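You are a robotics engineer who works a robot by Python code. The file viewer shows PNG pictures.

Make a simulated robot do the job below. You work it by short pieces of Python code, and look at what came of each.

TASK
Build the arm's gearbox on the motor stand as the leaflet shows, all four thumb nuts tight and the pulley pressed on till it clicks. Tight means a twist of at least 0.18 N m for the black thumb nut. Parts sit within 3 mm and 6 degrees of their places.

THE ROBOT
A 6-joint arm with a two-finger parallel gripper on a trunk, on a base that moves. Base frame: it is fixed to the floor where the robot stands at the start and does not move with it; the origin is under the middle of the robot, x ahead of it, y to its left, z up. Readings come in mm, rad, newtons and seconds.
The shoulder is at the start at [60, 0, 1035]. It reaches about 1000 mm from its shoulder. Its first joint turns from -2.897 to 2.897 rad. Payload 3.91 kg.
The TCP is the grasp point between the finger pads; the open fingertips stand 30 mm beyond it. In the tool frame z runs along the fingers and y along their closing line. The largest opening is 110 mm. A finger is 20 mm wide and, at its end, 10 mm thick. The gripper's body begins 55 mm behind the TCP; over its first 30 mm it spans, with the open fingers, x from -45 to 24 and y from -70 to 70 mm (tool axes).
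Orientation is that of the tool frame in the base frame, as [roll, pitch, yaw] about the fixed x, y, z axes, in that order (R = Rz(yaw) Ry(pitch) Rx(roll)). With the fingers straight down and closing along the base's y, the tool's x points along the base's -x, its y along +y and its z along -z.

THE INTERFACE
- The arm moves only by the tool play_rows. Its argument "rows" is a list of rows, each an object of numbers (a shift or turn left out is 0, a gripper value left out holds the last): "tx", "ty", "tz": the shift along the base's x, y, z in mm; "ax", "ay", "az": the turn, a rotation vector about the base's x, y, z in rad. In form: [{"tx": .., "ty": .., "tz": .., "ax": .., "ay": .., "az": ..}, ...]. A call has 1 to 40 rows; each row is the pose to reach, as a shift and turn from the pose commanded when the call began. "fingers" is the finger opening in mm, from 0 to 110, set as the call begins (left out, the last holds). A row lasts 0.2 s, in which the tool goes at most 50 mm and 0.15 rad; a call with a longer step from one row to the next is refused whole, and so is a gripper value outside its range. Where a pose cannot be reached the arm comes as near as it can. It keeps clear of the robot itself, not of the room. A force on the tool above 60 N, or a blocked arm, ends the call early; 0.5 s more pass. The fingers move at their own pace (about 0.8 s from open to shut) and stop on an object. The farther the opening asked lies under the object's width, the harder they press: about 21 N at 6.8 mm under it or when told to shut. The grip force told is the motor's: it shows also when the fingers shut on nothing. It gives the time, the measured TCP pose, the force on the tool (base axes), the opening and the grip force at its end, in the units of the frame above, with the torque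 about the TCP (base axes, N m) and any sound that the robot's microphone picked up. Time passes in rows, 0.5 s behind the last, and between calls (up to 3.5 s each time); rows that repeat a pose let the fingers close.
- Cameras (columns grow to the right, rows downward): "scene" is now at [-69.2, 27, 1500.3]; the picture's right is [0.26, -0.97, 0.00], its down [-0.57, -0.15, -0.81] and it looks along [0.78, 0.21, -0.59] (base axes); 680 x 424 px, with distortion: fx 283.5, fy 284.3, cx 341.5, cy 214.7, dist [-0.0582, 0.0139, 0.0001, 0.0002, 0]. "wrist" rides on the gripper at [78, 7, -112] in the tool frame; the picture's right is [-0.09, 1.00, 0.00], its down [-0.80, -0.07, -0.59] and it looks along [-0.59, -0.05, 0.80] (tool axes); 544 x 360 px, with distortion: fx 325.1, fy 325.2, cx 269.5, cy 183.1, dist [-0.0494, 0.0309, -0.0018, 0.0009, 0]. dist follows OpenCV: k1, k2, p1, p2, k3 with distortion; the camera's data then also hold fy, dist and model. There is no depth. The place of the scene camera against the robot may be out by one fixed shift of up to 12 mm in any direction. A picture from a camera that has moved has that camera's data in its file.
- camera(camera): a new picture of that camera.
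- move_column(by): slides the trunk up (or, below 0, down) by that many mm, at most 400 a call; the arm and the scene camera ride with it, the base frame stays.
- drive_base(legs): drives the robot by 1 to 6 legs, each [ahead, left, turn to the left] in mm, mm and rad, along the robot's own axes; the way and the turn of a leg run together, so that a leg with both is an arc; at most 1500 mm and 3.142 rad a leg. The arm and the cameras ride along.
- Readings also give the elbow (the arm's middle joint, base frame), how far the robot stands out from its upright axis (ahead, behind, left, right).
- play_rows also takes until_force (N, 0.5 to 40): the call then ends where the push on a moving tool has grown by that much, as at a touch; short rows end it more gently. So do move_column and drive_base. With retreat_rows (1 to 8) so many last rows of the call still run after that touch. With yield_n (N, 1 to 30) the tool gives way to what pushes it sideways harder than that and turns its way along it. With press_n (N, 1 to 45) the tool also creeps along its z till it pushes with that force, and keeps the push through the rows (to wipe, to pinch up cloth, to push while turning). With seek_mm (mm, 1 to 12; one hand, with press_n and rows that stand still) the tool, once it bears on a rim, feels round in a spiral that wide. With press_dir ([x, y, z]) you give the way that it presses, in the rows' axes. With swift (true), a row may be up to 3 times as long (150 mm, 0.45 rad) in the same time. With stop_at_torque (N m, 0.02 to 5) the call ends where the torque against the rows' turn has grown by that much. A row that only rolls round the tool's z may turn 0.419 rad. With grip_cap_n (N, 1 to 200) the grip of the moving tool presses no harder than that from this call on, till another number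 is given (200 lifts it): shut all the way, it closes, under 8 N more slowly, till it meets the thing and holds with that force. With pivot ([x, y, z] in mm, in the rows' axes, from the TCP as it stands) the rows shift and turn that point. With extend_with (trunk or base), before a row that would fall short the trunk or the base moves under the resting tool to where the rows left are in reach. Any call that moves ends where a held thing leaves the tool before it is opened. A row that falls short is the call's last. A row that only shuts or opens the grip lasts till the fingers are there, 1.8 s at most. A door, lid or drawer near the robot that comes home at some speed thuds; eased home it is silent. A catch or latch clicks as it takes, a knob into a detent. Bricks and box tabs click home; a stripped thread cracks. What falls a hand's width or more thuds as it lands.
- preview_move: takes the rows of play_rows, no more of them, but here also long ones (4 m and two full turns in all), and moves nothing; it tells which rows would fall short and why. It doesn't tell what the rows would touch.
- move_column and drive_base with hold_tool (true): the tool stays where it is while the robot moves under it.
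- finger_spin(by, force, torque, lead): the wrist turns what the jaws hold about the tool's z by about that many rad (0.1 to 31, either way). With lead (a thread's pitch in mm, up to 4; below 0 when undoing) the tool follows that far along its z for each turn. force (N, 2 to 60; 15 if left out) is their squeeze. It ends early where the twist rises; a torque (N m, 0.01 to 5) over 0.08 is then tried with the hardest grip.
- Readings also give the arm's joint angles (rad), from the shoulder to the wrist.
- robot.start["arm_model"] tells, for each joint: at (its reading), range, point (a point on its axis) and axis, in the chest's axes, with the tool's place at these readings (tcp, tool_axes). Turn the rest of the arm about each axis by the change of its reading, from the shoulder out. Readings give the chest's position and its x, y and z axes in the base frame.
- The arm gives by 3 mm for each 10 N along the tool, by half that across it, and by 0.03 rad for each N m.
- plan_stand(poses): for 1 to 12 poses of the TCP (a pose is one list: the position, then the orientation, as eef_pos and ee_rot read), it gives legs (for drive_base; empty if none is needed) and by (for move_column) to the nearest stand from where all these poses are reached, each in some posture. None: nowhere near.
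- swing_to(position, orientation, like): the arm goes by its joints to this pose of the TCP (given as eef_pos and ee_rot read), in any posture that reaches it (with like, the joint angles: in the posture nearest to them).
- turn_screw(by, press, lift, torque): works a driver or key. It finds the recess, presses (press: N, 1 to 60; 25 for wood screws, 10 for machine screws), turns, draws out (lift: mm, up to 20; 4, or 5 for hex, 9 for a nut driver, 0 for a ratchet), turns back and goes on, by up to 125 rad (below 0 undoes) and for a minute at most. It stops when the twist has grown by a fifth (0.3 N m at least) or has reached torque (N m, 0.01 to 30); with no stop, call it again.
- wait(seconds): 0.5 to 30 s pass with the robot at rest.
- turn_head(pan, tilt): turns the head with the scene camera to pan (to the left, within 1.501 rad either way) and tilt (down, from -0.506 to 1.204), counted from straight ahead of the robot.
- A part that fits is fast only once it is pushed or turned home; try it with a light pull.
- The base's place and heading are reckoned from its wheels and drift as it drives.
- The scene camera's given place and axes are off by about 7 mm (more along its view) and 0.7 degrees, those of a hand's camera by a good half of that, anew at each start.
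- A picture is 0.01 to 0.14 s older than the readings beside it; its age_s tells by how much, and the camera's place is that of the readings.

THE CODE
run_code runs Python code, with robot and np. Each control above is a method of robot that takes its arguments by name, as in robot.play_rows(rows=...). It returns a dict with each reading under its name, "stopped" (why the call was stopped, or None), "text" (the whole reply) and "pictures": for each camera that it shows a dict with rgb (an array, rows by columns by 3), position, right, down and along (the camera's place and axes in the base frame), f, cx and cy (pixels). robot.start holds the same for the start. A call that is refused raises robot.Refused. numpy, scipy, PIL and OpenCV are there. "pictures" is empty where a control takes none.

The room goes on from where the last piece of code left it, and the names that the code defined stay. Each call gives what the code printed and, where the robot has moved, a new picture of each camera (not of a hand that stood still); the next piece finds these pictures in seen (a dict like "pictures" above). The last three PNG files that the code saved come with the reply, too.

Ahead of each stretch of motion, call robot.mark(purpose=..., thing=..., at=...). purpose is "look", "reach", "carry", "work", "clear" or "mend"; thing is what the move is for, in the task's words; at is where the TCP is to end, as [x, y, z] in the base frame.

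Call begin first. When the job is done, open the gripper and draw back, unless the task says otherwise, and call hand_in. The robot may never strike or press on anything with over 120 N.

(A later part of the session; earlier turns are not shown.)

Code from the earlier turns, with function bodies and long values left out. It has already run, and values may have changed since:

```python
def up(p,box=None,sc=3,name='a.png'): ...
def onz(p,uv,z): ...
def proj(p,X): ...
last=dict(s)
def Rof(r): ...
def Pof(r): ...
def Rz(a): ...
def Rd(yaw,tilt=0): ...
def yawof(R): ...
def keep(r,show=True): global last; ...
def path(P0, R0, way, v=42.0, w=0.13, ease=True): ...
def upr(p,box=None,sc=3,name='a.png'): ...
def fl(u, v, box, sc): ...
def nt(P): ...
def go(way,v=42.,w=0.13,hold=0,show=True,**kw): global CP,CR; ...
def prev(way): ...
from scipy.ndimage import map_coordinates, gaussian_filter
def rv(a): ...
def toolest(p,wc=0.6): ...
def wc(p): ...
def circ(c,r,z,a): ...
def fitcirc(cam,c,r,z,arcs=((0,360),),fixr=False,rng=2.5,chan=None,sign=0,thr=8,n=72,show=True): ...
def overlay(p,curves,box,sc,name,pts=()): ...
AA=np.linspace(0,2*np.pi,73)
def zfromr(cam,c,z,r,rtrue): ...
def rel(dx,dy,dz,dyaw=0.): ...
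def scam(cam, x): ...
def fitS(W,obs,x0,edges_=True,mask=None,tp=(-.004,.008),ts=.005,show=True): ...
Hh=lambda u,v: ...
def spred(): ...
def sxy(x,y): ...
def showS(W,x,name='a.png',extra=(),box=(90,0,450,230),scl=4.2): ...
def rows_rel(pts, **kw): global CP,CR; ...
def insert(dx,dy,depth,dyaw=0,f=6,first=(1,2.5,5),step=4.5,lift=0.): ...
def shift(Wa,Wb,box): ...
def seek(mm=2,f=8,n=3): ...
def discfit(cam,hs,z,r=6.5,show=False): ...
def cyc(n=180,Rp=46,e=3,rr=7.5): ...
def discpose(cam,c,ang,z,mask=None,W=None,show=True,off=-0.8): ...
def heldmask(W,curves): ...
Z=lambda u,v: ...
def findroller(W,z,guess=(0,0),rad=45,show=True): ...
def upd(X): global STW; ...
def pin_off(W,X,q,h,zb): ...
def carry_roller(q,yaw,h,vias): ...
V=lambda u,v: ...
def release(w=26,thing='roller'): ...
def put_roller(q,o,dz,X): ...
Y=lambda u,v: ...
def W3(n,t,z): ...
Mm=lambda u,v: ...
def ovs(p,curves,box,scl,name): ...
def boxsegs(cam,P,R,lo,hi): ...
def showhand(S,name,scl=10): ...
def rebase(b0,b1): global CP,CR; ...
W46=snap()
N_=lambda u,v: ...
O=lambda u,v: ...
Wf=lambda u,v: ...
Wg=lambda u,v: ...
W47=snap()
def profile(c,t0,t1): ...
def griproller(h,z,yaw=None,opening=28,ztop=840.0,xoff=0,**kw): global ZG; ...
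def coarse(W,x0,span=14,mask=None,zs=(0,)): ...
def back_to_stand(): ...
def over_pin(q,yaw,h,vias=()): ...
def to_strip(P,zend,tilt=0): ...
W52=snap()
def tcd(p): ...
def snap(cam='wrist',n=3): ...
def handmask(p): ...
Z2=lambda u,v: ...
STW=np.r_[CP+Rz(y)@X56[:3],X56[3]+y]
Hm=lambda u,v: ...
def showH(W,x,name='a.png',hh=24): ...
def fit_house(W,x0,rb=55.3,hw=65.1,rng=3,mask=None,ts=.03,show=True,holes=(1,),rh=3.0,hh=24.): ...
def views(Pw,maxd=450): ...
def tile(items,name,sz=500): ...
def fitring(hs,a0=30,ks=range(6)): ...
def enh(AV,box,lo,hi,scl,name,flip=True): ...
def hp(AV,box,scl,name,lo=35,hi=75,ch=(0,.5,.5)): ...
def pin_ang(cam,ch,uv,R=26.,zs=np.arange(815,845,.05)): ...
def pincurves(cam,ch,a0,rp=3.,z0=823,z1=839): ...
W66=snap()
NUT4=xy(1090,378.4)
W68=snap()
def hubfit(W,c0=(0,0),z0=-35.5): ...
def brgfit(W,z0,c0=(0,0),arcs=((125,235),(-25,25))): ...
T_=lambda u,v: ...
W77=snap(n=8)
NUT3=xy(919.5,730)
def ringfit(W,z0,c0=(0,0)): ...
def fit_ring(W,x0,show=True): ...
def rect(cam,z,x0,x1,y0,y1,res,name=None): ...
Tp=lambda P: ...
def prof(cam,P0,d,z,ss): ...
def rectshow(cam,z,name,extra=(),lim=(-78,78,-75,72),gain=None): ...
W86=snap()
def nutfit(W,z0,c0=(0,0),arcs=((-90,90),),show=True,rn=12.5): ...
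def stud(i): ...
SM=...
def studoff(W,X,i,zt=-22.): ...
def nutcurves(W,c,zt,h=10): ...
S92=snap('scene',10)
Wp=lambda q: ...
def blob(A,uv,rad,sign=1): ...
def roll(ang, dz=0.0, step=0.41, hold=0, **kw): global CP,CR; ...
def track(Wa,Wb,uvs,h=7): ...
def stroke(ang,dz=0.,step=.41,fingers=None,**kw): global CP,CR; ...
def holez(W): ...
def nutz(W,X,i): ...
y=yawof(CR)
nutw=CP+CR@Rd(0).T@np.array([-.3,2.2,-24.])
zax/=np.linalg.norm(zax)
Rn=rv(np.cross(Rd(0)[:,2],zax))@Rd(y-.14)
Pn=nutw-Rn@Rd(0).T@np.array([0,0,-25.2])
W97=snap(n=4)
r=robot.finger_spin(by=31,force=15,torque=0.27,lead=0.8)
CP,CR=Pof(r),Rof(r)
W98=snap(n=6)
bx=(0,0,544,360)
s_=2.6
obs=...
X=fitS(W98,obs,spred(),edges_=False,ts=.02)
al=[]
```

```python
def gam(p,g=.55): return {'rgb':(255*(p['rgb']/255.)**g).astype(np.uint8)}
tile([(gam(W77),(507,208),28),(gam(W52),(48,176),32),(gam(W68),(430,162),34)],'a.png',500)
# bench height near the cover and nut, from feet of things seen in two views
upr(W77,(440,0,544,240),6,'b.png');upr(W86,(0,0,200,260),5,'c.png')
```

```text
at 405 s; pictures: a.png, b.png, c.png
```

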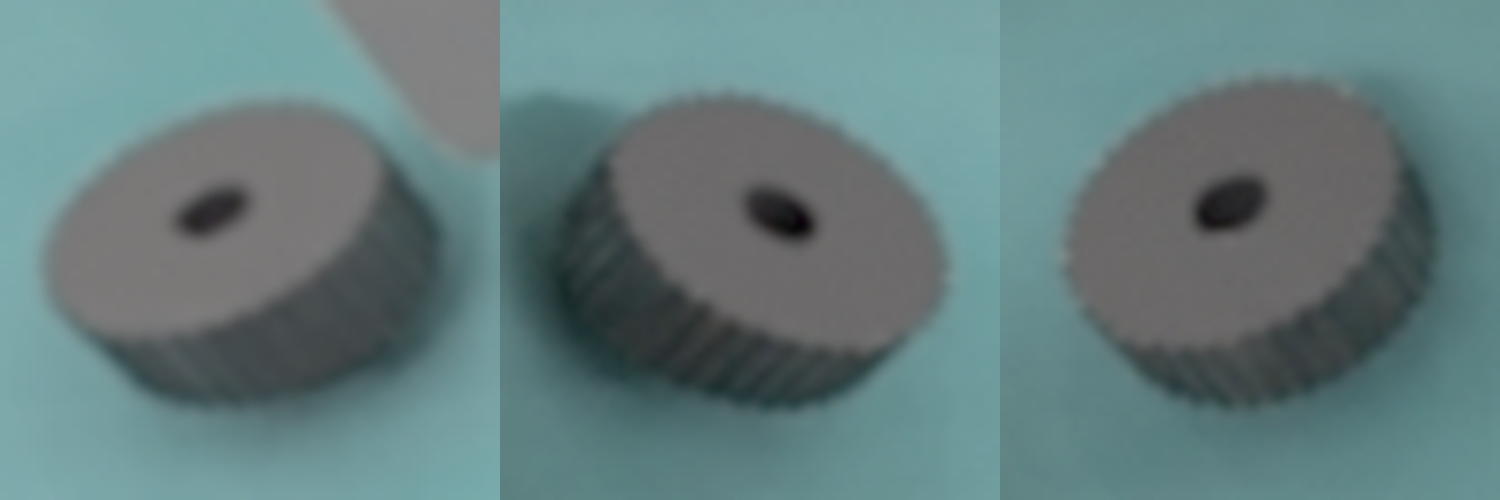

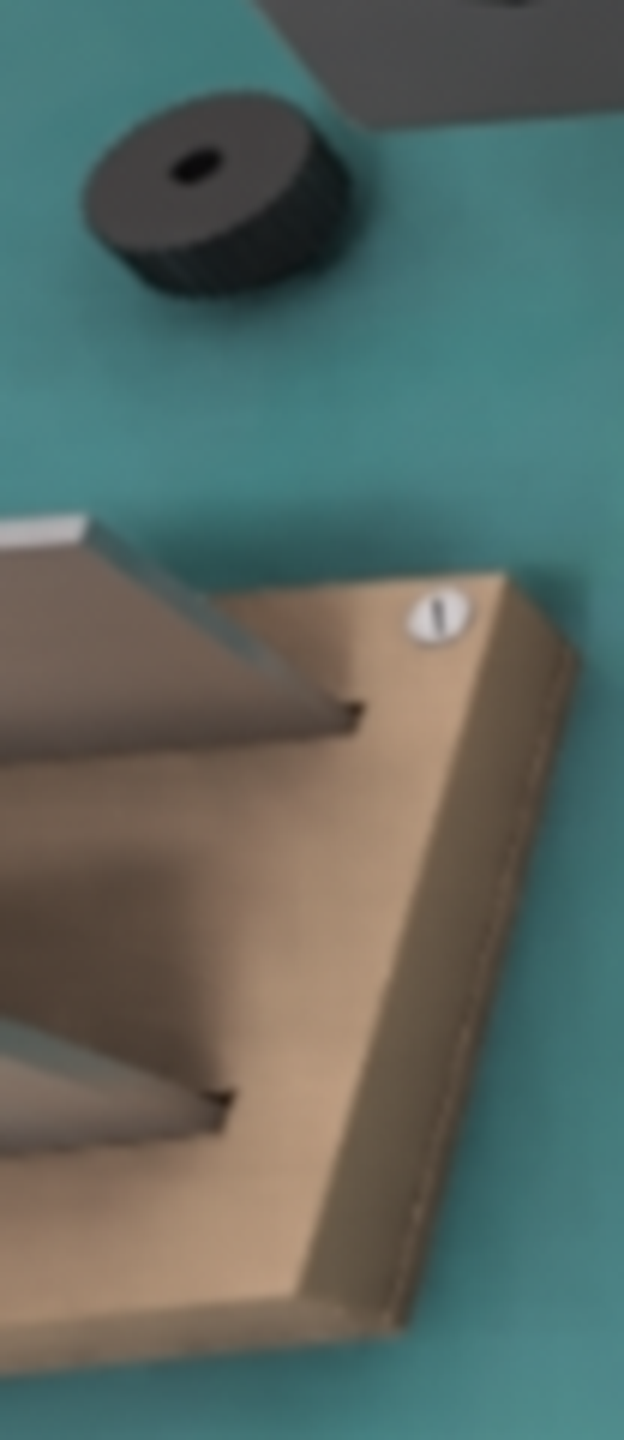

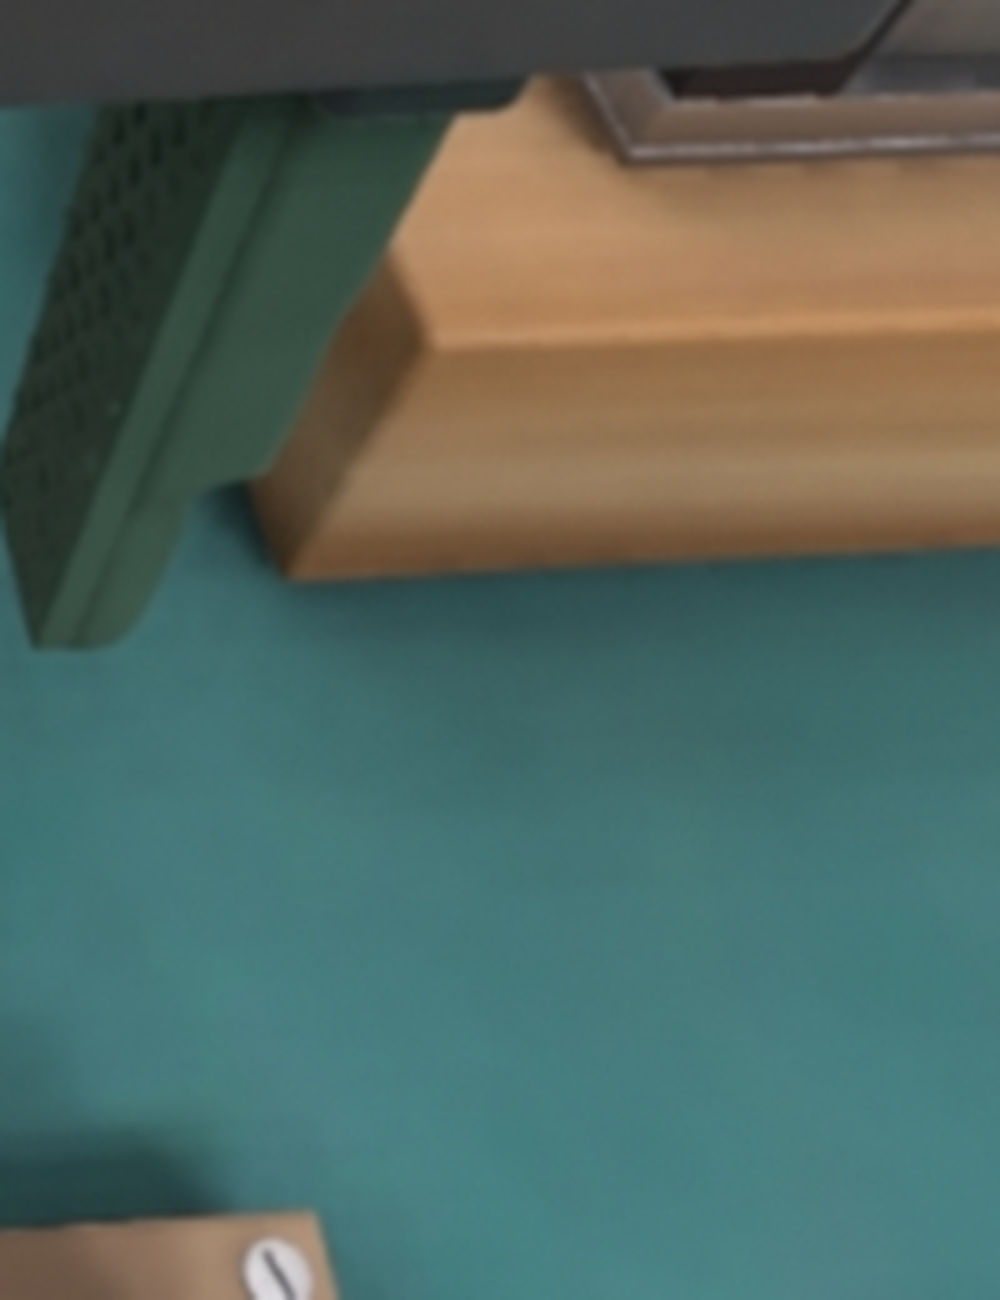

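```python
for kk in sorted([k_ for k_ in globals() if k_[0]=='W' and k_[1:].isdigit() and isinstance(globals()[k_],dict)],key=lambda s:int(s[1:])):
    p=globals()[kk]
    if nt(p['P'])[0]>1030: print(kk,np.round(nt(p['P'])),p['P'][2],round(yawof(p['R']),2),p.get('tilt'))
upr(W47,None,2.4,'a.png');upr(W46,None,2.4,'b.png')
up(S92,(490,150,600,260),9,'c.png')
```

```text
W46 [1034.  439.] 1080.7 0.55 None
W47 [1069.  453.] 944.5 0.55 None
W48 [1070.  455.] 886.2 0.55 None
W52 [1063.  517.] 889.4 0.55 None
W54 [1088.  571.] 888.8 0.55 0.052
W55 [1097.  573.] 864.9 0.55 0.052
W66 [1056.  283.] 907.2 0.54 0.0
W67 [1059.  283.] 878.4 0.54 0.0
W68 [1059.  284.] 878.2 0.54 0.0
at 405 s; pictures: a.png, b.png, c.png
```

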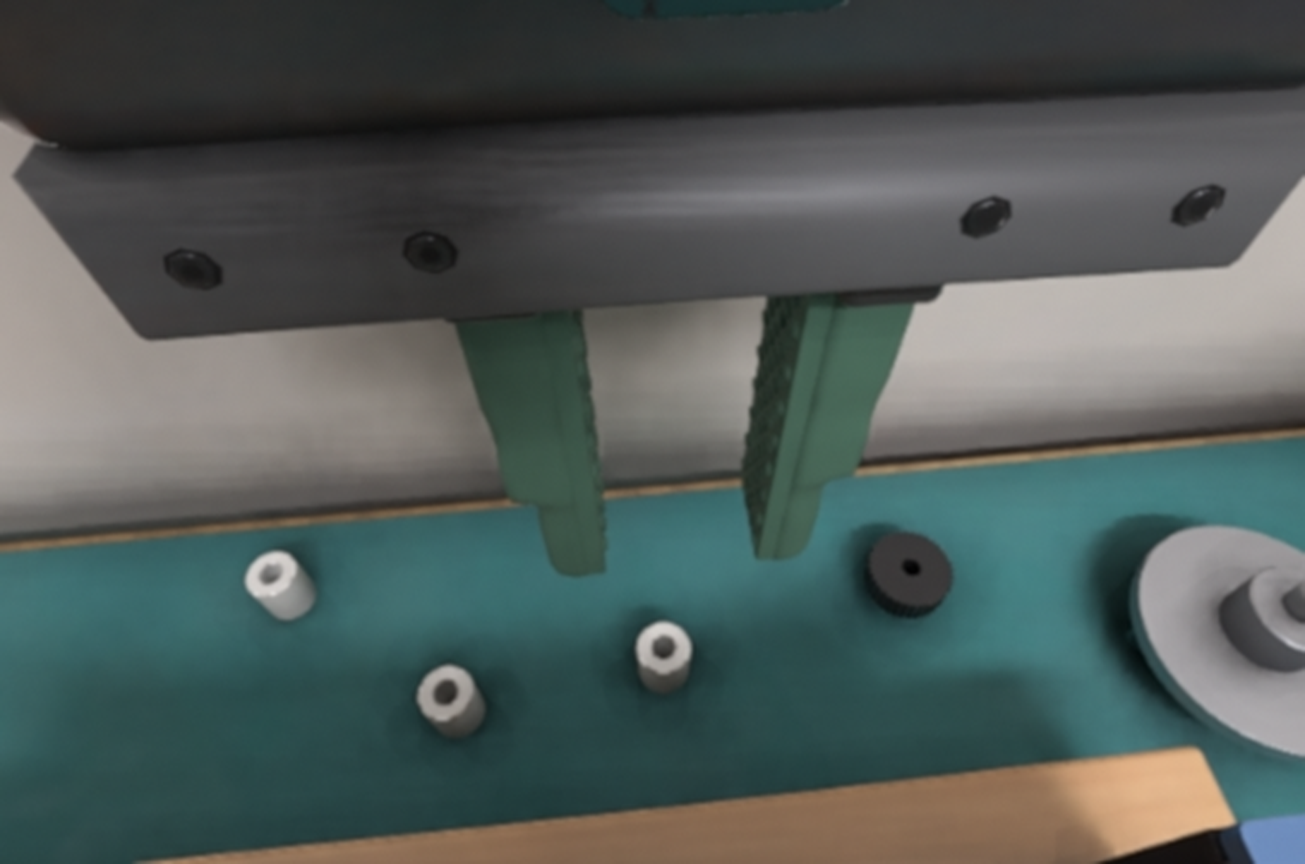

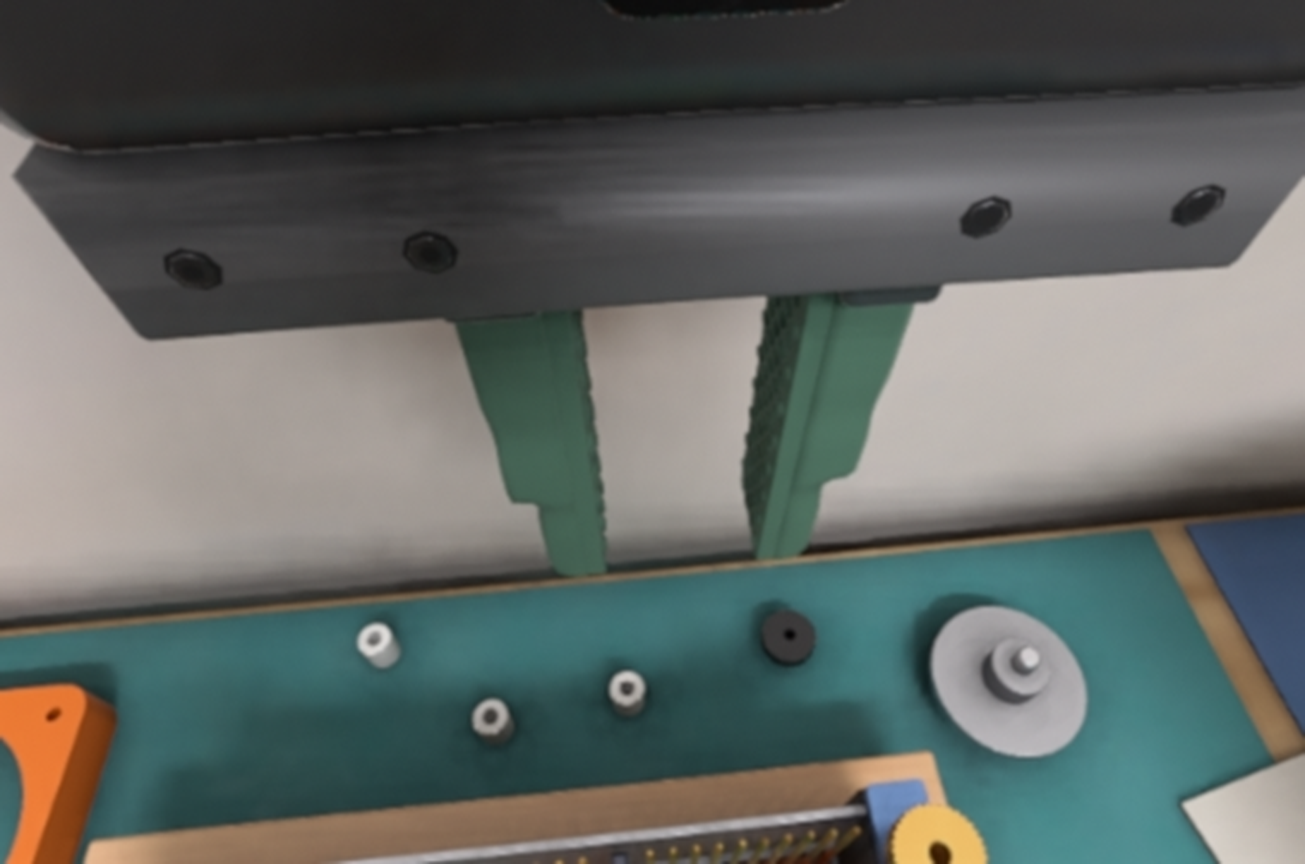

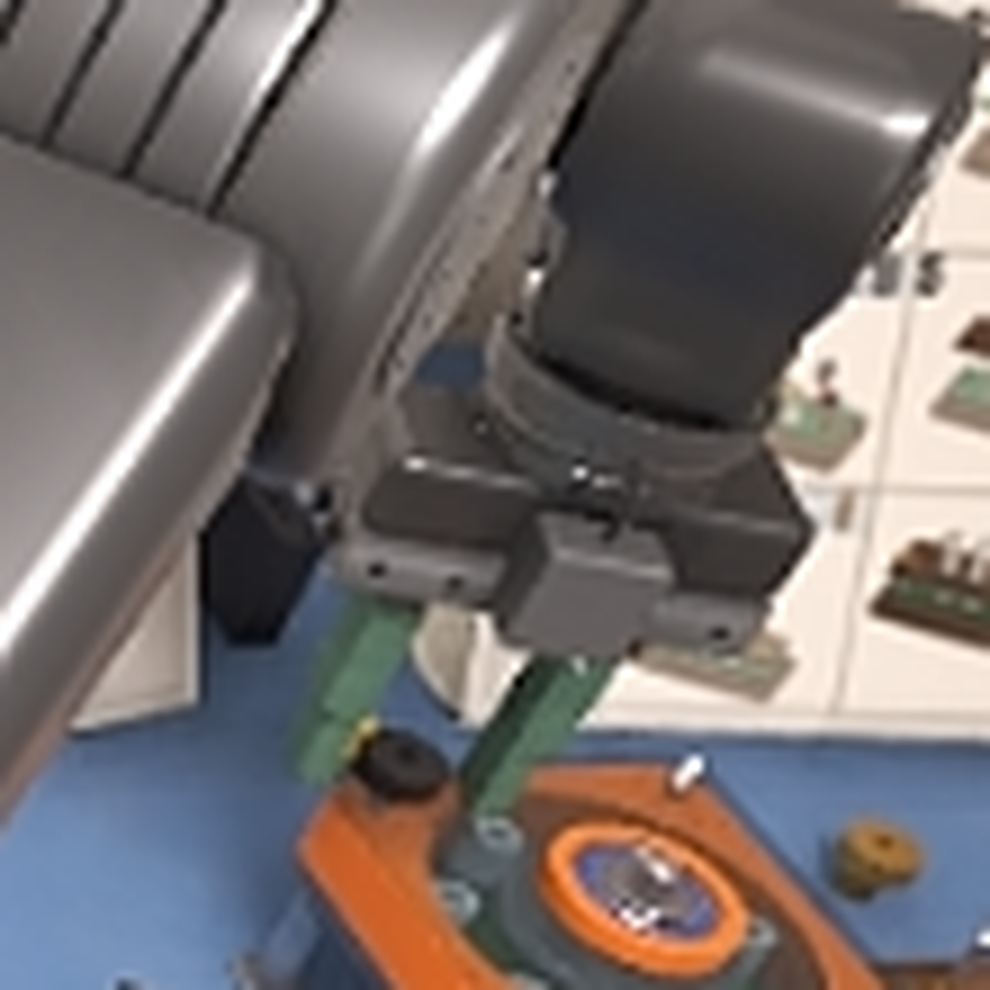

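```python
robot.mark(purpose='reach',thing='black thumb nut',at=np.r_[NUT4,857].tolist())
way=[(CP+[0,0,28],Rd(-.34)),(W3(745,-90,1005),Rd(-.2)),(W3(760,240,1025),Rd(.05)),(W3(930,375,1037),Rd(.22)),(W3(1050,382,1015),Rd(.25)),(W3(1084,379,945),Rd(.25)),(W3(1087,378.5,895),Rd(.25))]
ps=path(CP,CR,way);print(len(ps),[(*np.round(nt(p)).astype(int).tolist(),round(p[2])) for p,_ in ps])
go(way,fingers=39)
W99=snap();upr(W99,None,2.4,'a.png')
```

```text
24 [(778, -192, 974), (771, -176, 991), (756, -131, 1000), (744, -86, 1005), (739, -46, 1009), (733, -4, 1012), (729, 39, 1015), (727, 83, 1017), (728, 126, 1019), (734, 167, 1021), (744, 205, 1023), (760, 239, 1025), (783, 271, 1028), (813, 301, 1031), (848, 328, 1033), (883, 351, 1036), (918, 370, 1037), (954, 381, 1036), (1000, 384, 1030), (1040, 383, 1019), (1065, 381, 999), (1082, 379, 956), (1086, 379, 916), (1087, 378, 895)]
pos [730.6 887.  896.2] yaw 0.251 z [   -0.    -4. -1000.] F [-0.6, 0.7, 1.0] T [0.01, -0.01, 0.01] w 39.4 g 0.1 stop None
   > joints allow a turn about the tool's z of: [2.618, -3.316]
   meas-cmd [-0.04 -2.38  1.2 ] [-4.  0.  1.]
at 411 s; pictures: scene, wrist, a.png
```

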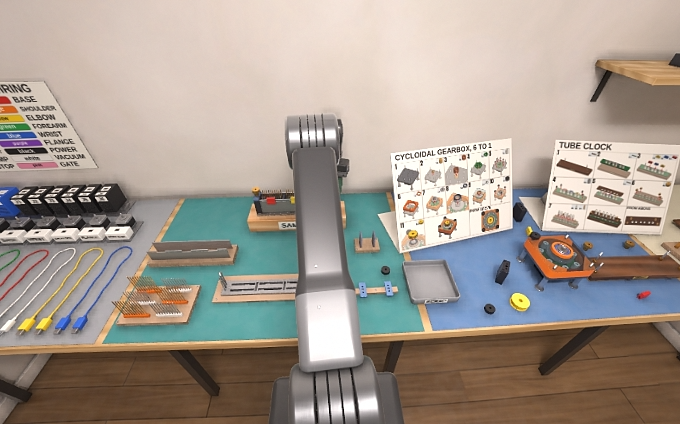

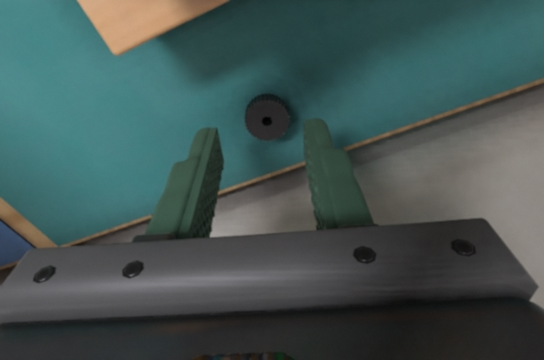

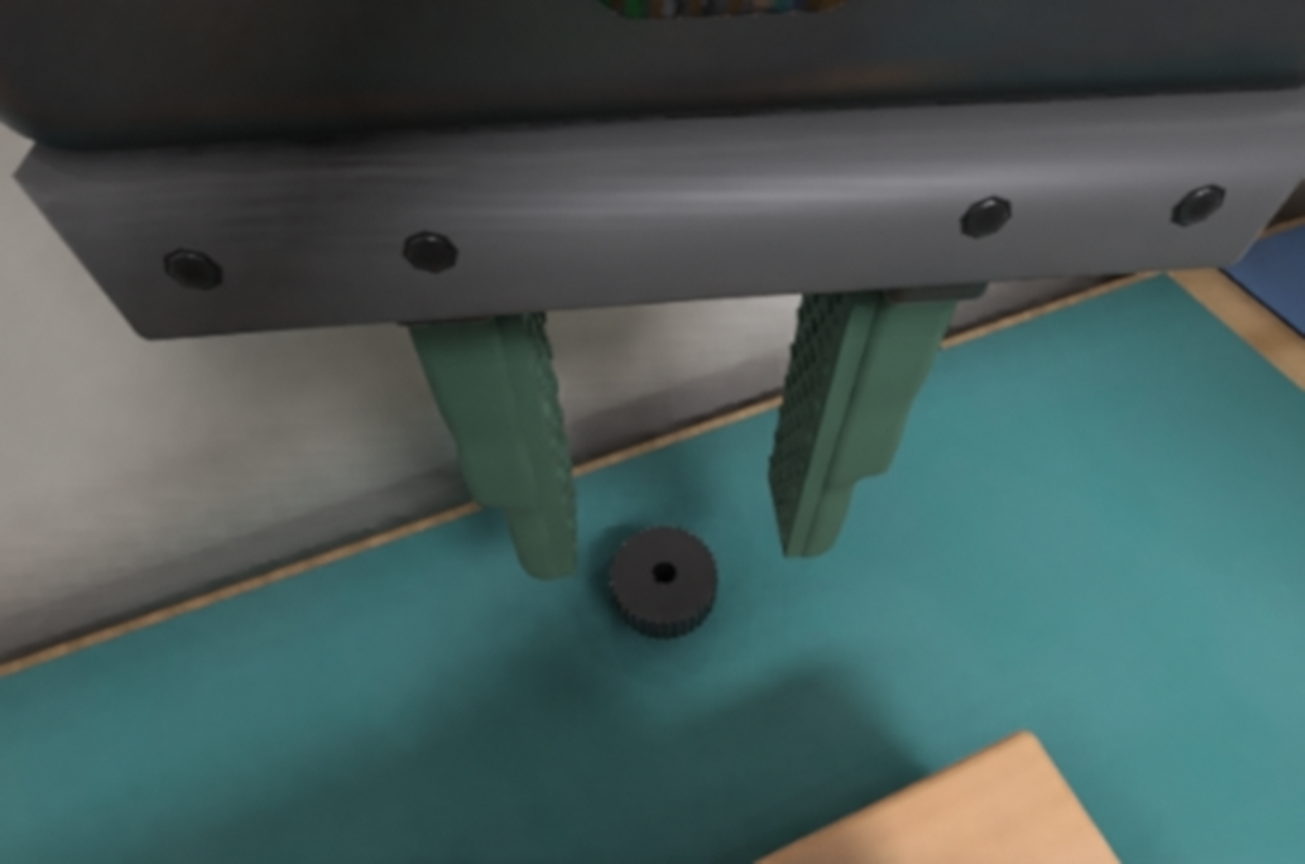

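```python
def nutloc(W,z0,c0=(0,0),R=30):
    k=tcd(W);uv=proj(k,np.r_[c0,z0]);g=gaussian_filter(W['rgb'].astype(float).sum(2),2.0)-gaussian_filter(W['rgb'].astype(float).sum(2),7.0);u,v_=int(uv[0]),int(uv[1]);sub=g[v_-R//2:v_+R//2+1,u-R//2:u+R//2+1];i,j=np.unravel_index(sub.argmin(),sub.shape)
    q=onz(k,(u-R//2+j,v_-R//2+i),z0)[:2]
    ch_,rh,cc,rr=nutfit(W,z0,q,arcs=((0,360),));print('by size',zfromr(k,ch_,z0,rr,12.86));return ch_,rr
ch_,rr=nutloc(W99,-61,(4,2),20)
print(toolest(W99)[0])
```

```text
circ c [4.22 2.06] r 2.73 z -61.0 n 36/36 rms 0.09
circ c [3.93 2.23] r 12.82 z -61.0 n 58/72 rms 0.28
by size (array([4.45, 2.04]), np.float64(-61.47931759425326))
[731.04 886.39 895.93]
at 411 s; pictures: none, as the robot has not moved
```

```python
CP=CP+[0,-1.2,.7]
go([rel(3.6,1.5,-16),rel(4.2,1.7,-39)],v=20,fingers=39)
W100=snap();nutloc(W100,-22.2,(0,0),20);upr(W100,(190,80,340,230),6,'a.png')
```

```text
pos [733.6 891.4 855.3] yaw 0.251 z [   -1.    -2. -1000.] F [-0.1, 0.0, 0.2] T [0.03, -0.03, 0.0] w 39.4 g 0.0 stop None
   > joints allow a turn about the tool's z of: [2.618, -3.316]
   meas-cmd [-0.69  0.53 -1.4 ] [-2.  1.  1.]
circ c [1.43 0.08] r 2.87 z -22.2 n 36/36 rms 0.08
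circ c [1.07 0.06] r 13.17 z -22.2 n 50/72 rms 0.19
by size (array([-0.41,  0.32]), np.float64(-19.11235468586186))
at 412 s; pictures: scene, wrist, a.png
```

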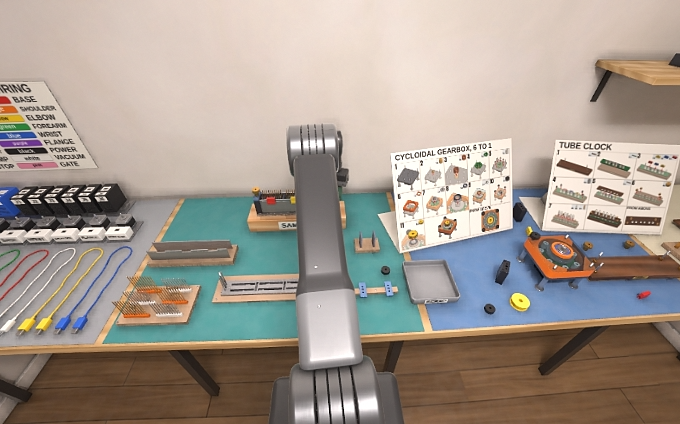

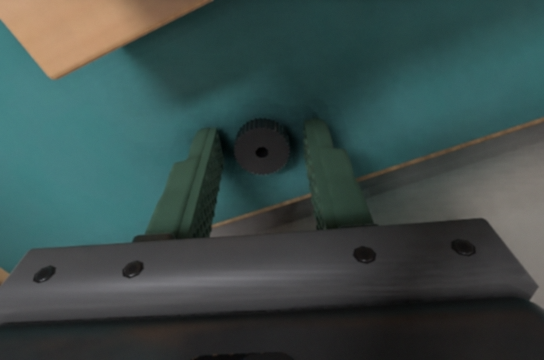

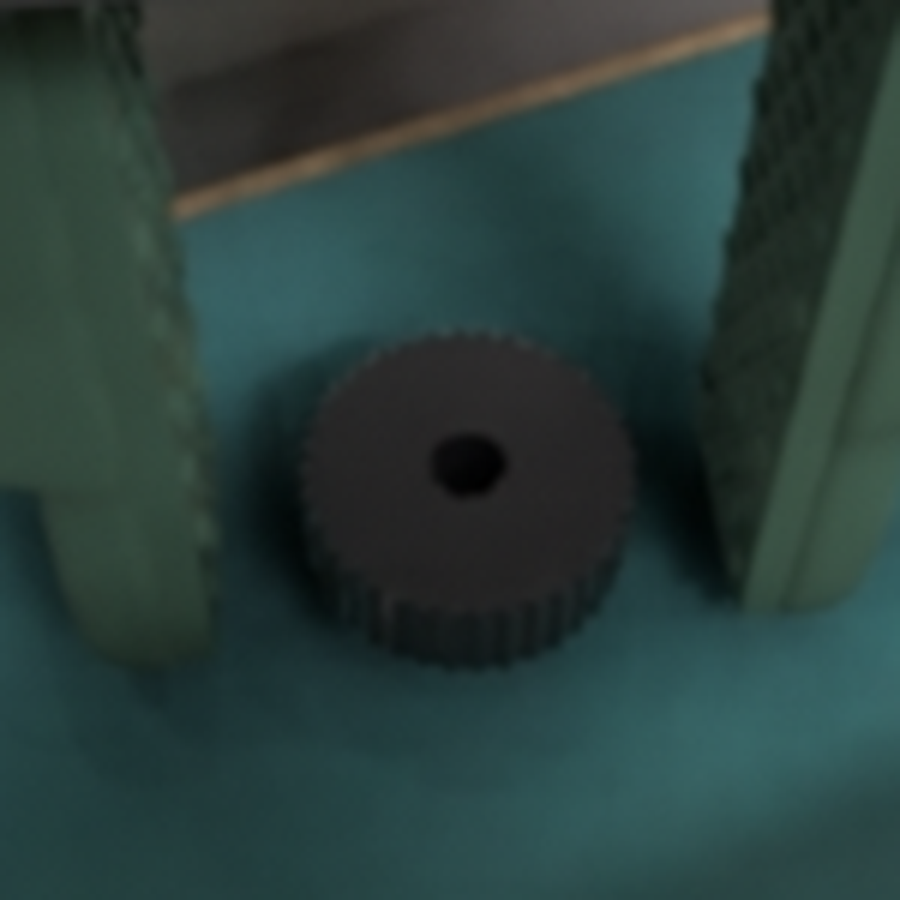

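```python
go([rel(0,0,0)],fingers=0)
assert 23<last['width']<28
W101=snap();ch_,rh,cc,rr=nutfit(W101,-20.2,(0,0),arcs=((-40,40),(140,220)))
NC=ch_.copy();NZ=-20.2
yw=2.2
SB=np.array([764.4,240.3])-stud(9);print('stud 9 by touch minus by my model',SB)
Pt=np.r_[stud(10)+.5*SB-(Rz(yw)@np.r_[ch_,0])[:2],STW[2]+37-NZ+3.5];print(Pt)
robot.mark(purpose='carry',thing='black thumb nut',at=(Pt-[0,0,8]).tolist())
way=[(CP+[0,0,80],CR),(W3(1055,382,1015),Rd(.27)),(W3(930,375,1037),Rd(.55)),(W3(745,230,1025),Rd(1.2)),(W3(685,-90,1002),Rd(2.0)),(Pt+[0,0,22],Rd(yw)),(Pt,Rd(yw))]
prev(way)
ps=path(CP,CR,way);print(len(ps),[(*np.round(nt(p)).astype(int).tolist(),round(p[2])) for p,_ in ps])
```

```text
pos [733.6 891.7 855.4] yaw 0.251 z [   -0.    -4. -1000.] F [0.1, 0.2, -0.1] T [0.02, 0.02, 0.01] w 24.5 g 20.8 stop None
   > mean force: [-0.18, 0.45, 0.11]
   > joints allow a turn about the tool's z of: [2.618, -3.316]
   meas-cmd [-0.69  0.83 -1.3 ] [-4.  0.  1.]
circ c [-0.12 -0.01] r 2.80 z -20.2 n 36/36 rms 0.09
circ c [-0.32  0.02] r 12.92 z -20.2 n 17/32 rms 0.17
stud 9 by touch minus by my model [ 0.62 -0.01]
[676.02 184.95 958.71]
every row is in reach
26 [(1091, 378, 877), (1091, 378, 916), (1088, 378, 956), (1071, 380, 997), (1048, 383, 1018), (1011, 384, 1028), (966, 383, 1035), (928, 374, 1037), (896, 359, 1036), (861, 339, 1035), (827, 315, 1033), (794, 288, 1030), (766, 259, 1027), (744, 228, 1025), (727, 195, 1023), (715, 158, 1020), (707, 120, 1018), (701, 80, 1016), (697, 40, 1013), (694, -1, 1010), (691, -42, 1007), (686, -81, 1003), (680, -126, 998), (675, -174, 992), (673, -194, 980), (673, -194, 959)]
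at 413 s; pictures: scene, wrist
```

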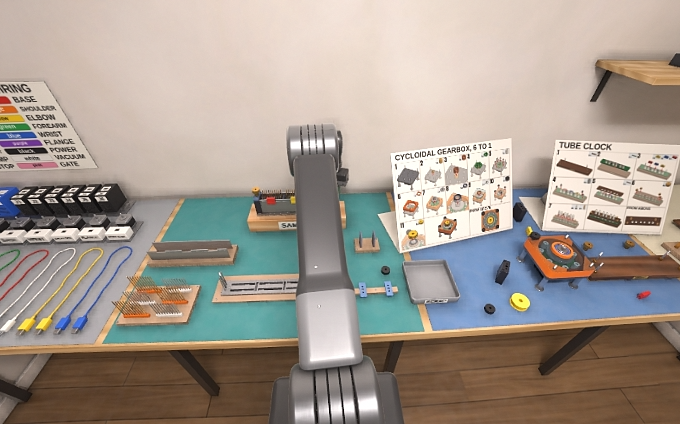

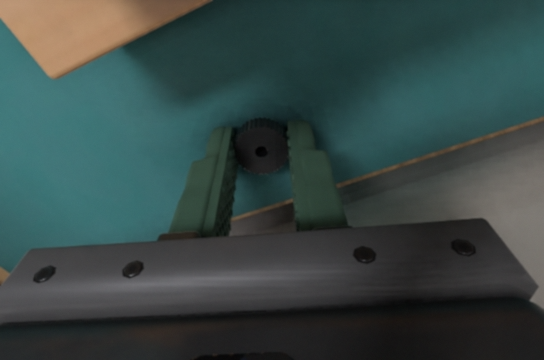

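```python
go(way);print(last['joint angles'])
W102=snap(n=6);upr(W102,(0,0,330,235),4.4,'a.png')
```

```text
pos [675.8 182.9 957.8] yaw 2.202 z [   -2.    -2. -1000.] F [-0.1, 0.1, -0.5] T [-0.01, -0.02, -0.01] w 24.4 g 21.3 stop None
   > joints allow a turn about the tool's z of: [5.585, -0.349]
   meas-cmd [-0.22 -2.05 -0.91] [-2.  2.  2.]
[0.979, 0.963, 0.0, 0.916, -0.003, 1.264, -2.627]
at 418 s; pictures: scene, wrist, a.png
```

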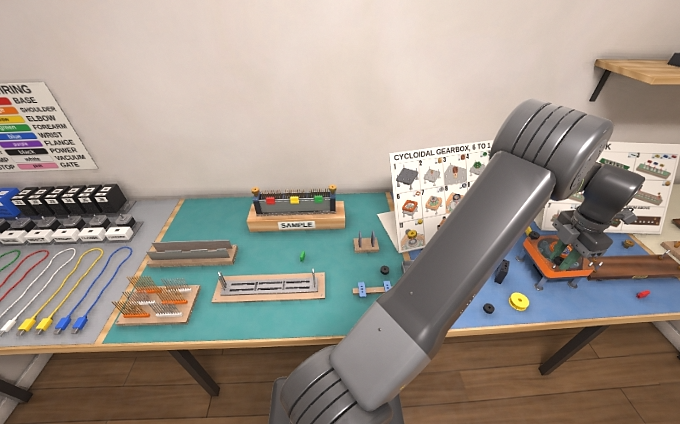

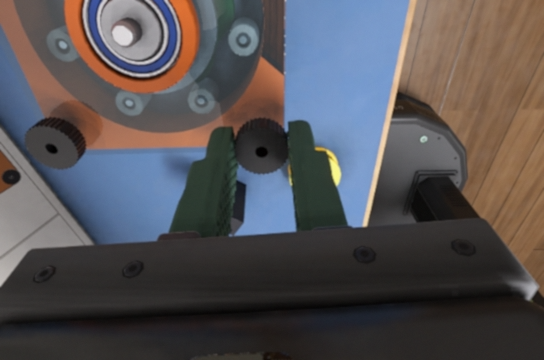

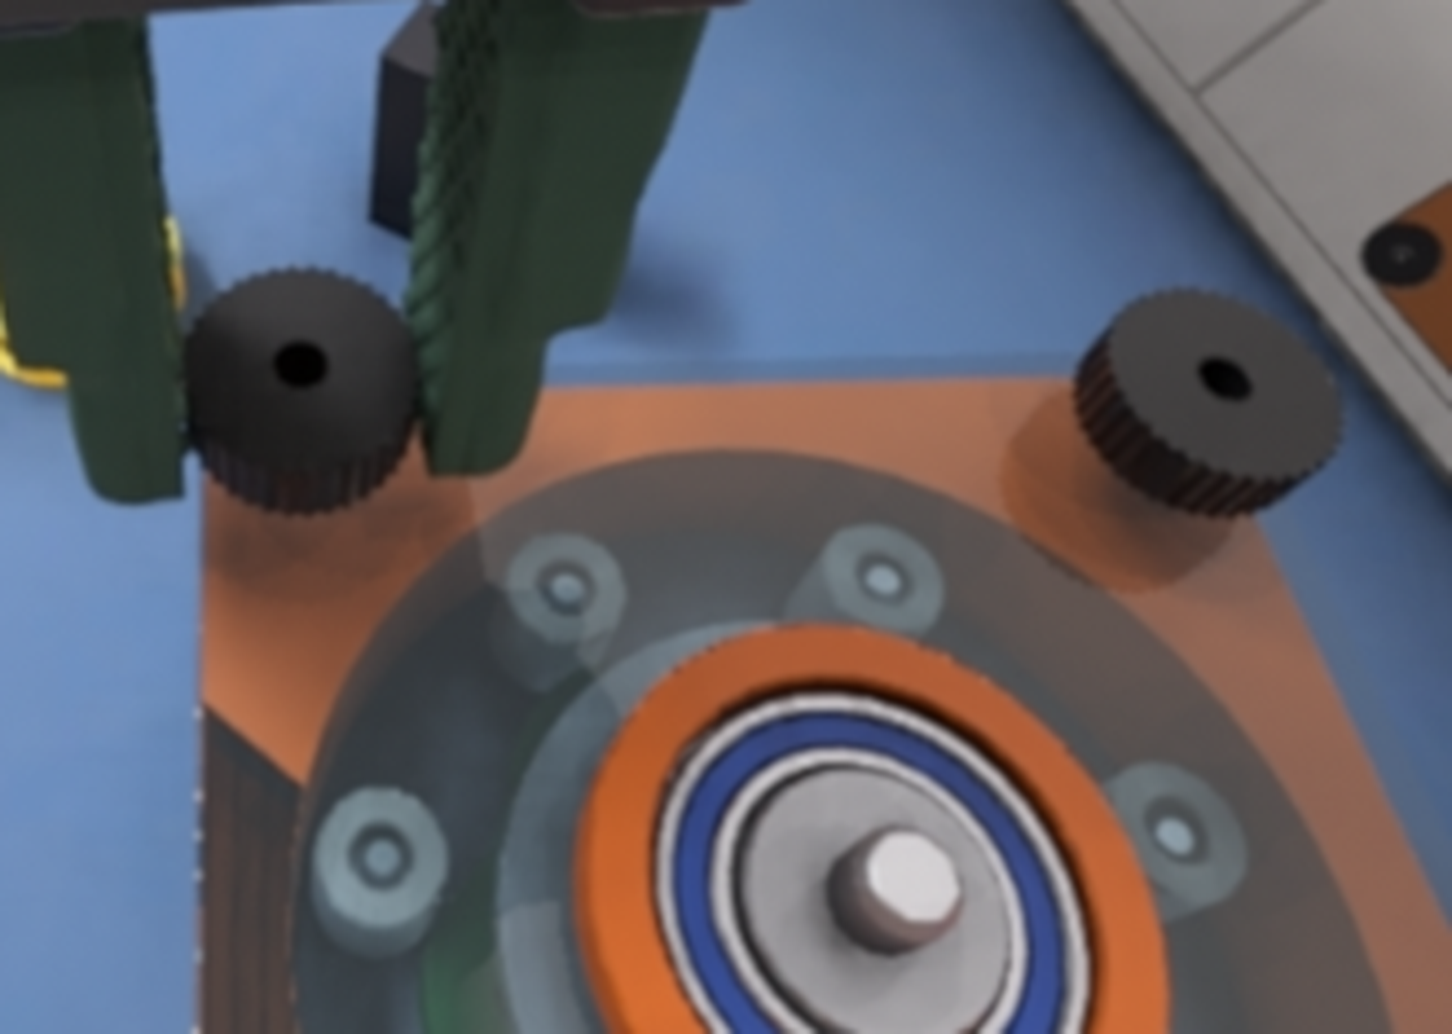

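```python
bx=(0,0,330,235);s_=4.4
obs={5:fl(381,858,bx,s_),4:fl(566,587,bx,s_),3:fl(882,580,bx,s_),2:fl(1174,834,bx,s_),12:fl(913,875,bx,s_)}
X=fitS(W102,obs,spred(),edges_=False,ts=.004,tp=(-.003,.002));X102=X
def studoff(W,X,i,zt):
    ch_,rh,_=fitcirc(tcd(W),NC,2.7,zt,chan=(1,1,1),sign=1,rng=3,show=False)
    p=X[:3]+rv([X[4],X[5],0])@Rz(X[3])@SM[i];print('nut',ch_,'stud tip',p,'offset',p[:2]-ch_);return p[:2]-ch_,p[2]
o_,z_=studoff(W102,X,10,NZ)
def ztop(W,X,i,uv):
    cs_=scam(tcd(W),X);zs=np.arange(15,45,.05);d=[np.linalg.norm(onz(cs_,uv,z_)[:2]-SM[i][:2]) for z_ in zs];j=np.argmin(d);print('top at %.2f, miss %.2f'%(zs[j],d[j]));return zs[j]
zt=ztop(W102,X,9,fl(1226,379,bx,s_))
c=scam(tcd(W102),X)
overlay(W102,[proj(c,circ(SM[9],12.7,z_,AA)) for z_ in(zt,zt-10,2*13.9-(zt-10),2*13.9-zt)],(15,90,125,185),11,'a.png')
```

```text
stand [-54.47 -49.51 -59.08] mrad [-3211.7    -5.      3.8] pts [-0.2  0.1  0.2 -0.   0.   0.3  0.1 -0.2 -0.1 -0.1] edges 0
nut [0.   0.07] stud tip [  1.13  -1.18 -37.43] offset [ 1.12 -1.25]
top at 30.05, miss 0.31
at 418 s; pictures: a.png
```

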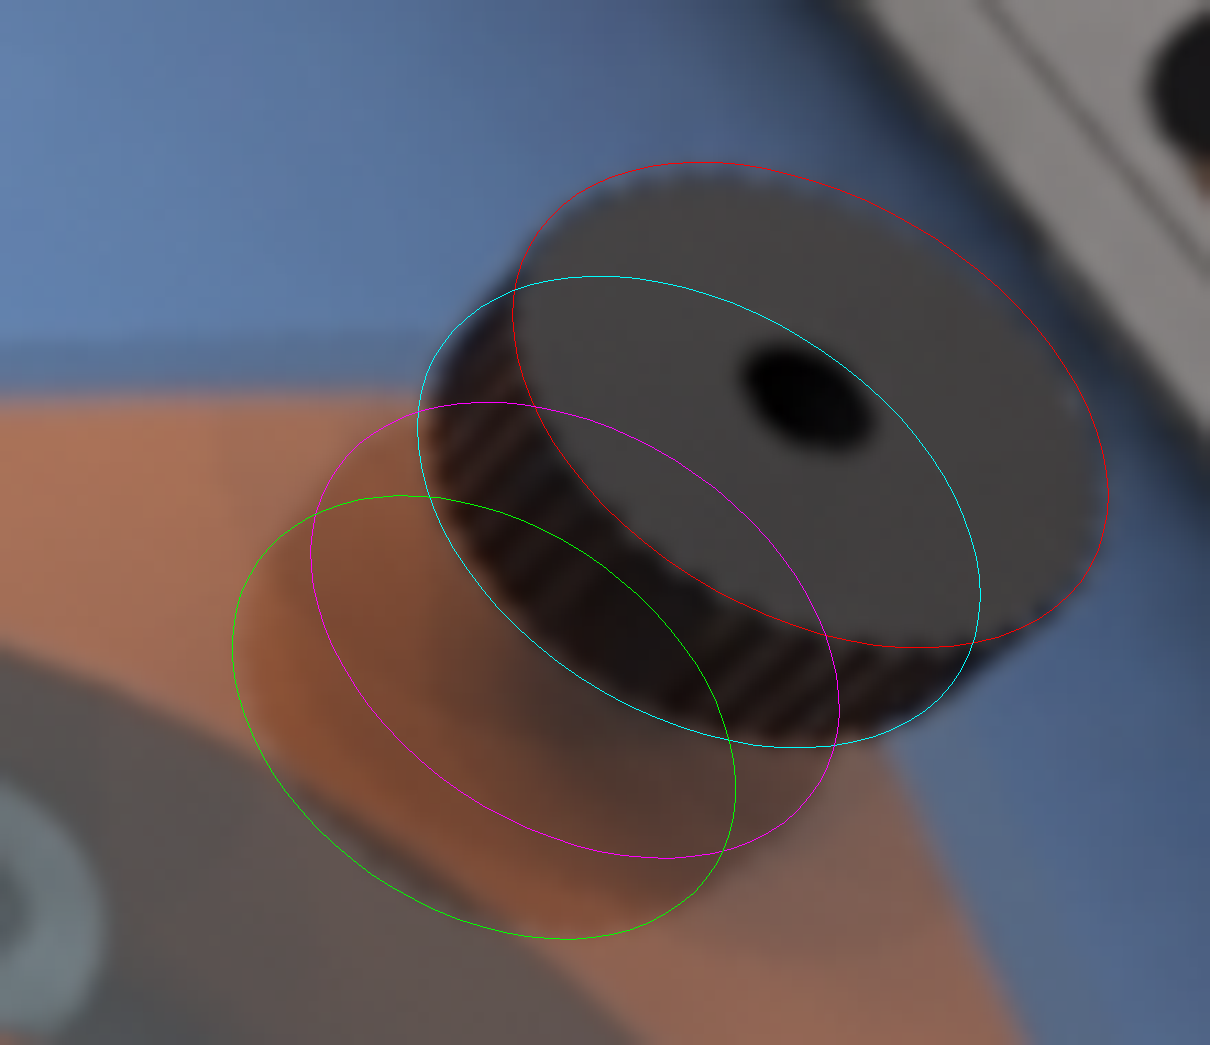

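```python
def set_nut(dx,dy,ztip,NZ):
    # ztip: the stud's tip in the hand's frame. On the thread the nut's top is 10 mm over it.
    dep=NZ-ztip-10.
    z0=Pof(last)[2]
    r=insert(dx,dy,dep+3.5,f=4,first=(1.5,3),step=1.6)
    d=z0-Pof(r)[2];print('went %.1f, on the thread at %.1f'%(d,dep))
    if d<dep-2.6:
        robot.mark(purpose='work',thing='black thumb nut',at=(CP-[0,0,4]).tolist());r=seek(2,8);print('went %.1f'%(z0-Pof(r)[2]))
    return r
r=set_nut(.65,-.7,z_,NZ)
W103=snap(n=6);upr(W103,(0,0,330,235),4.4,'a.png')
```

```text
pos [676.1 183.9 955.4] yaw 2.202 z [   -3.     0. -1000.] F [0.1, 0.0, 0.2] T [0.03, -0.04, -0.02] w 24.4 g 21.2 stop stopped in row 7: the force on the tool changed by as much as was asked; the commanded pose now lies on the row's line, as far along as the tool got
   > joints allow a turn about the tool's z of: [5.585, -0.349]
   > stopped in row 7: the force on the tool changed by as much as was asked; the commanded pose now lies on the row's line, as far along as the tool got
down 3.3 of 10.7
went 2.4, on the thread at 7.2
pos [675.  187.1 949.9] yaw 2.204 z [  -13.    -5. -1000.] F [-5.3, -4.3, 9.2] T [-0.08, 0.03, 0.02] w 24.4 g 21.2 stop None
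   > mean force: [0.32, -1.19, 7.69]
   > joints allow a turn about the tool's z of: [5.585, -0.349]
   > the tool went since the first touch: [-1.1, 2.2, -5.5]
sank 5.5 t 437.3
went 7.9
at 437 s; pictures: scene, wrist, a.png
```

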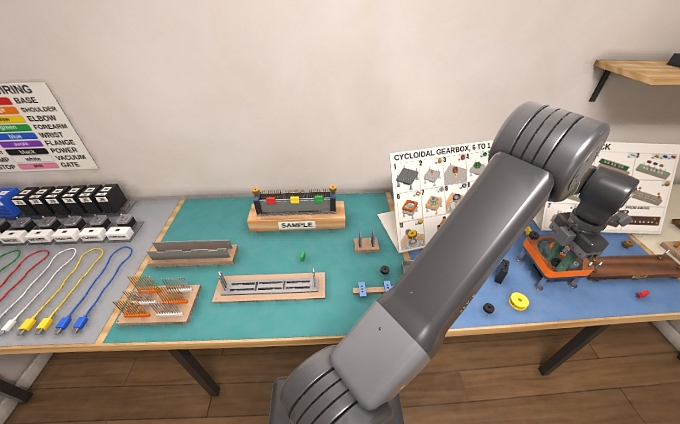

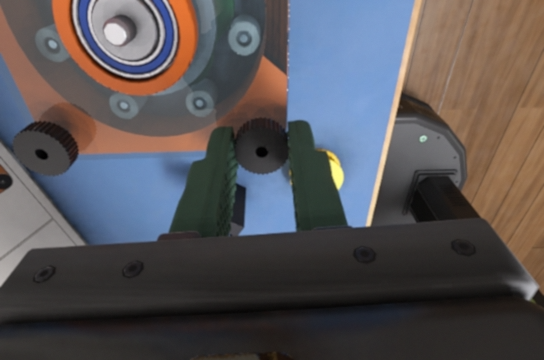

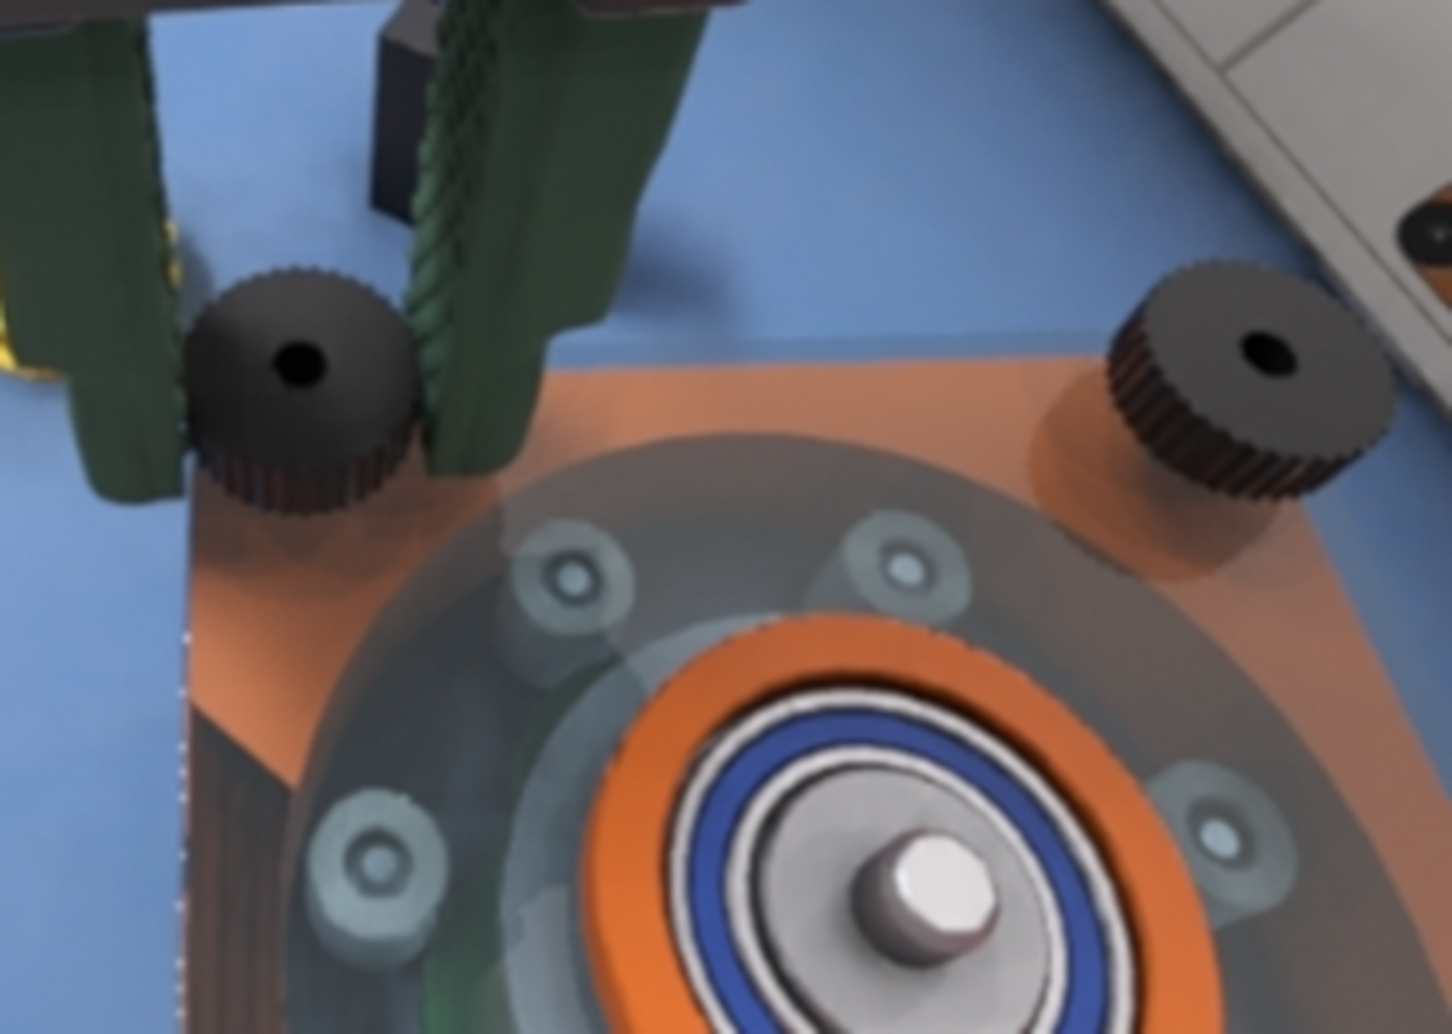

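```python
obs={5:fl(378,861,bx,s_),4:fl(573,579,bx,s_),3:fl(906,568,bx,s_),2:fl(1218,837,bx,s_),12:fl(945,880,bx,s_)}
X=fitS(W103,obs,spred(),edges_=False,ts=.004,tp=(-.003,.002));X103=X
o_,z_=studoff(W103,X,10,NZ);nutz(W103,X,10);ztop(W103,X,9,fl(1269,354,bx,s_))
# the nut's height above the bench: its hole and the mat's corner, from the same four views
upr(W99,(30,225,90,275),16,'a.png');upr(W46,(35,115,95,165),16,'b.png');upr(W66,(100,180,160,230),16,'c.png')
```

```text
stand [-56.72 -48.32 -50.14] mrad [-3213.9   -11.1     6.1] pts [-0.2 -0.   0.1  0.5  0.1  0.   0.1 -0.2 -0.1 -0.1] edges 0
nut [0.04 0.13] stud tip [ -0.97   0.02 -28.92] offset [-1.01 -0.1 ]
nut top at 32.40, miss 0.11
top at 30.00, miss 0.11
at 437 s; pictures: a.png, b.png, c.png
```

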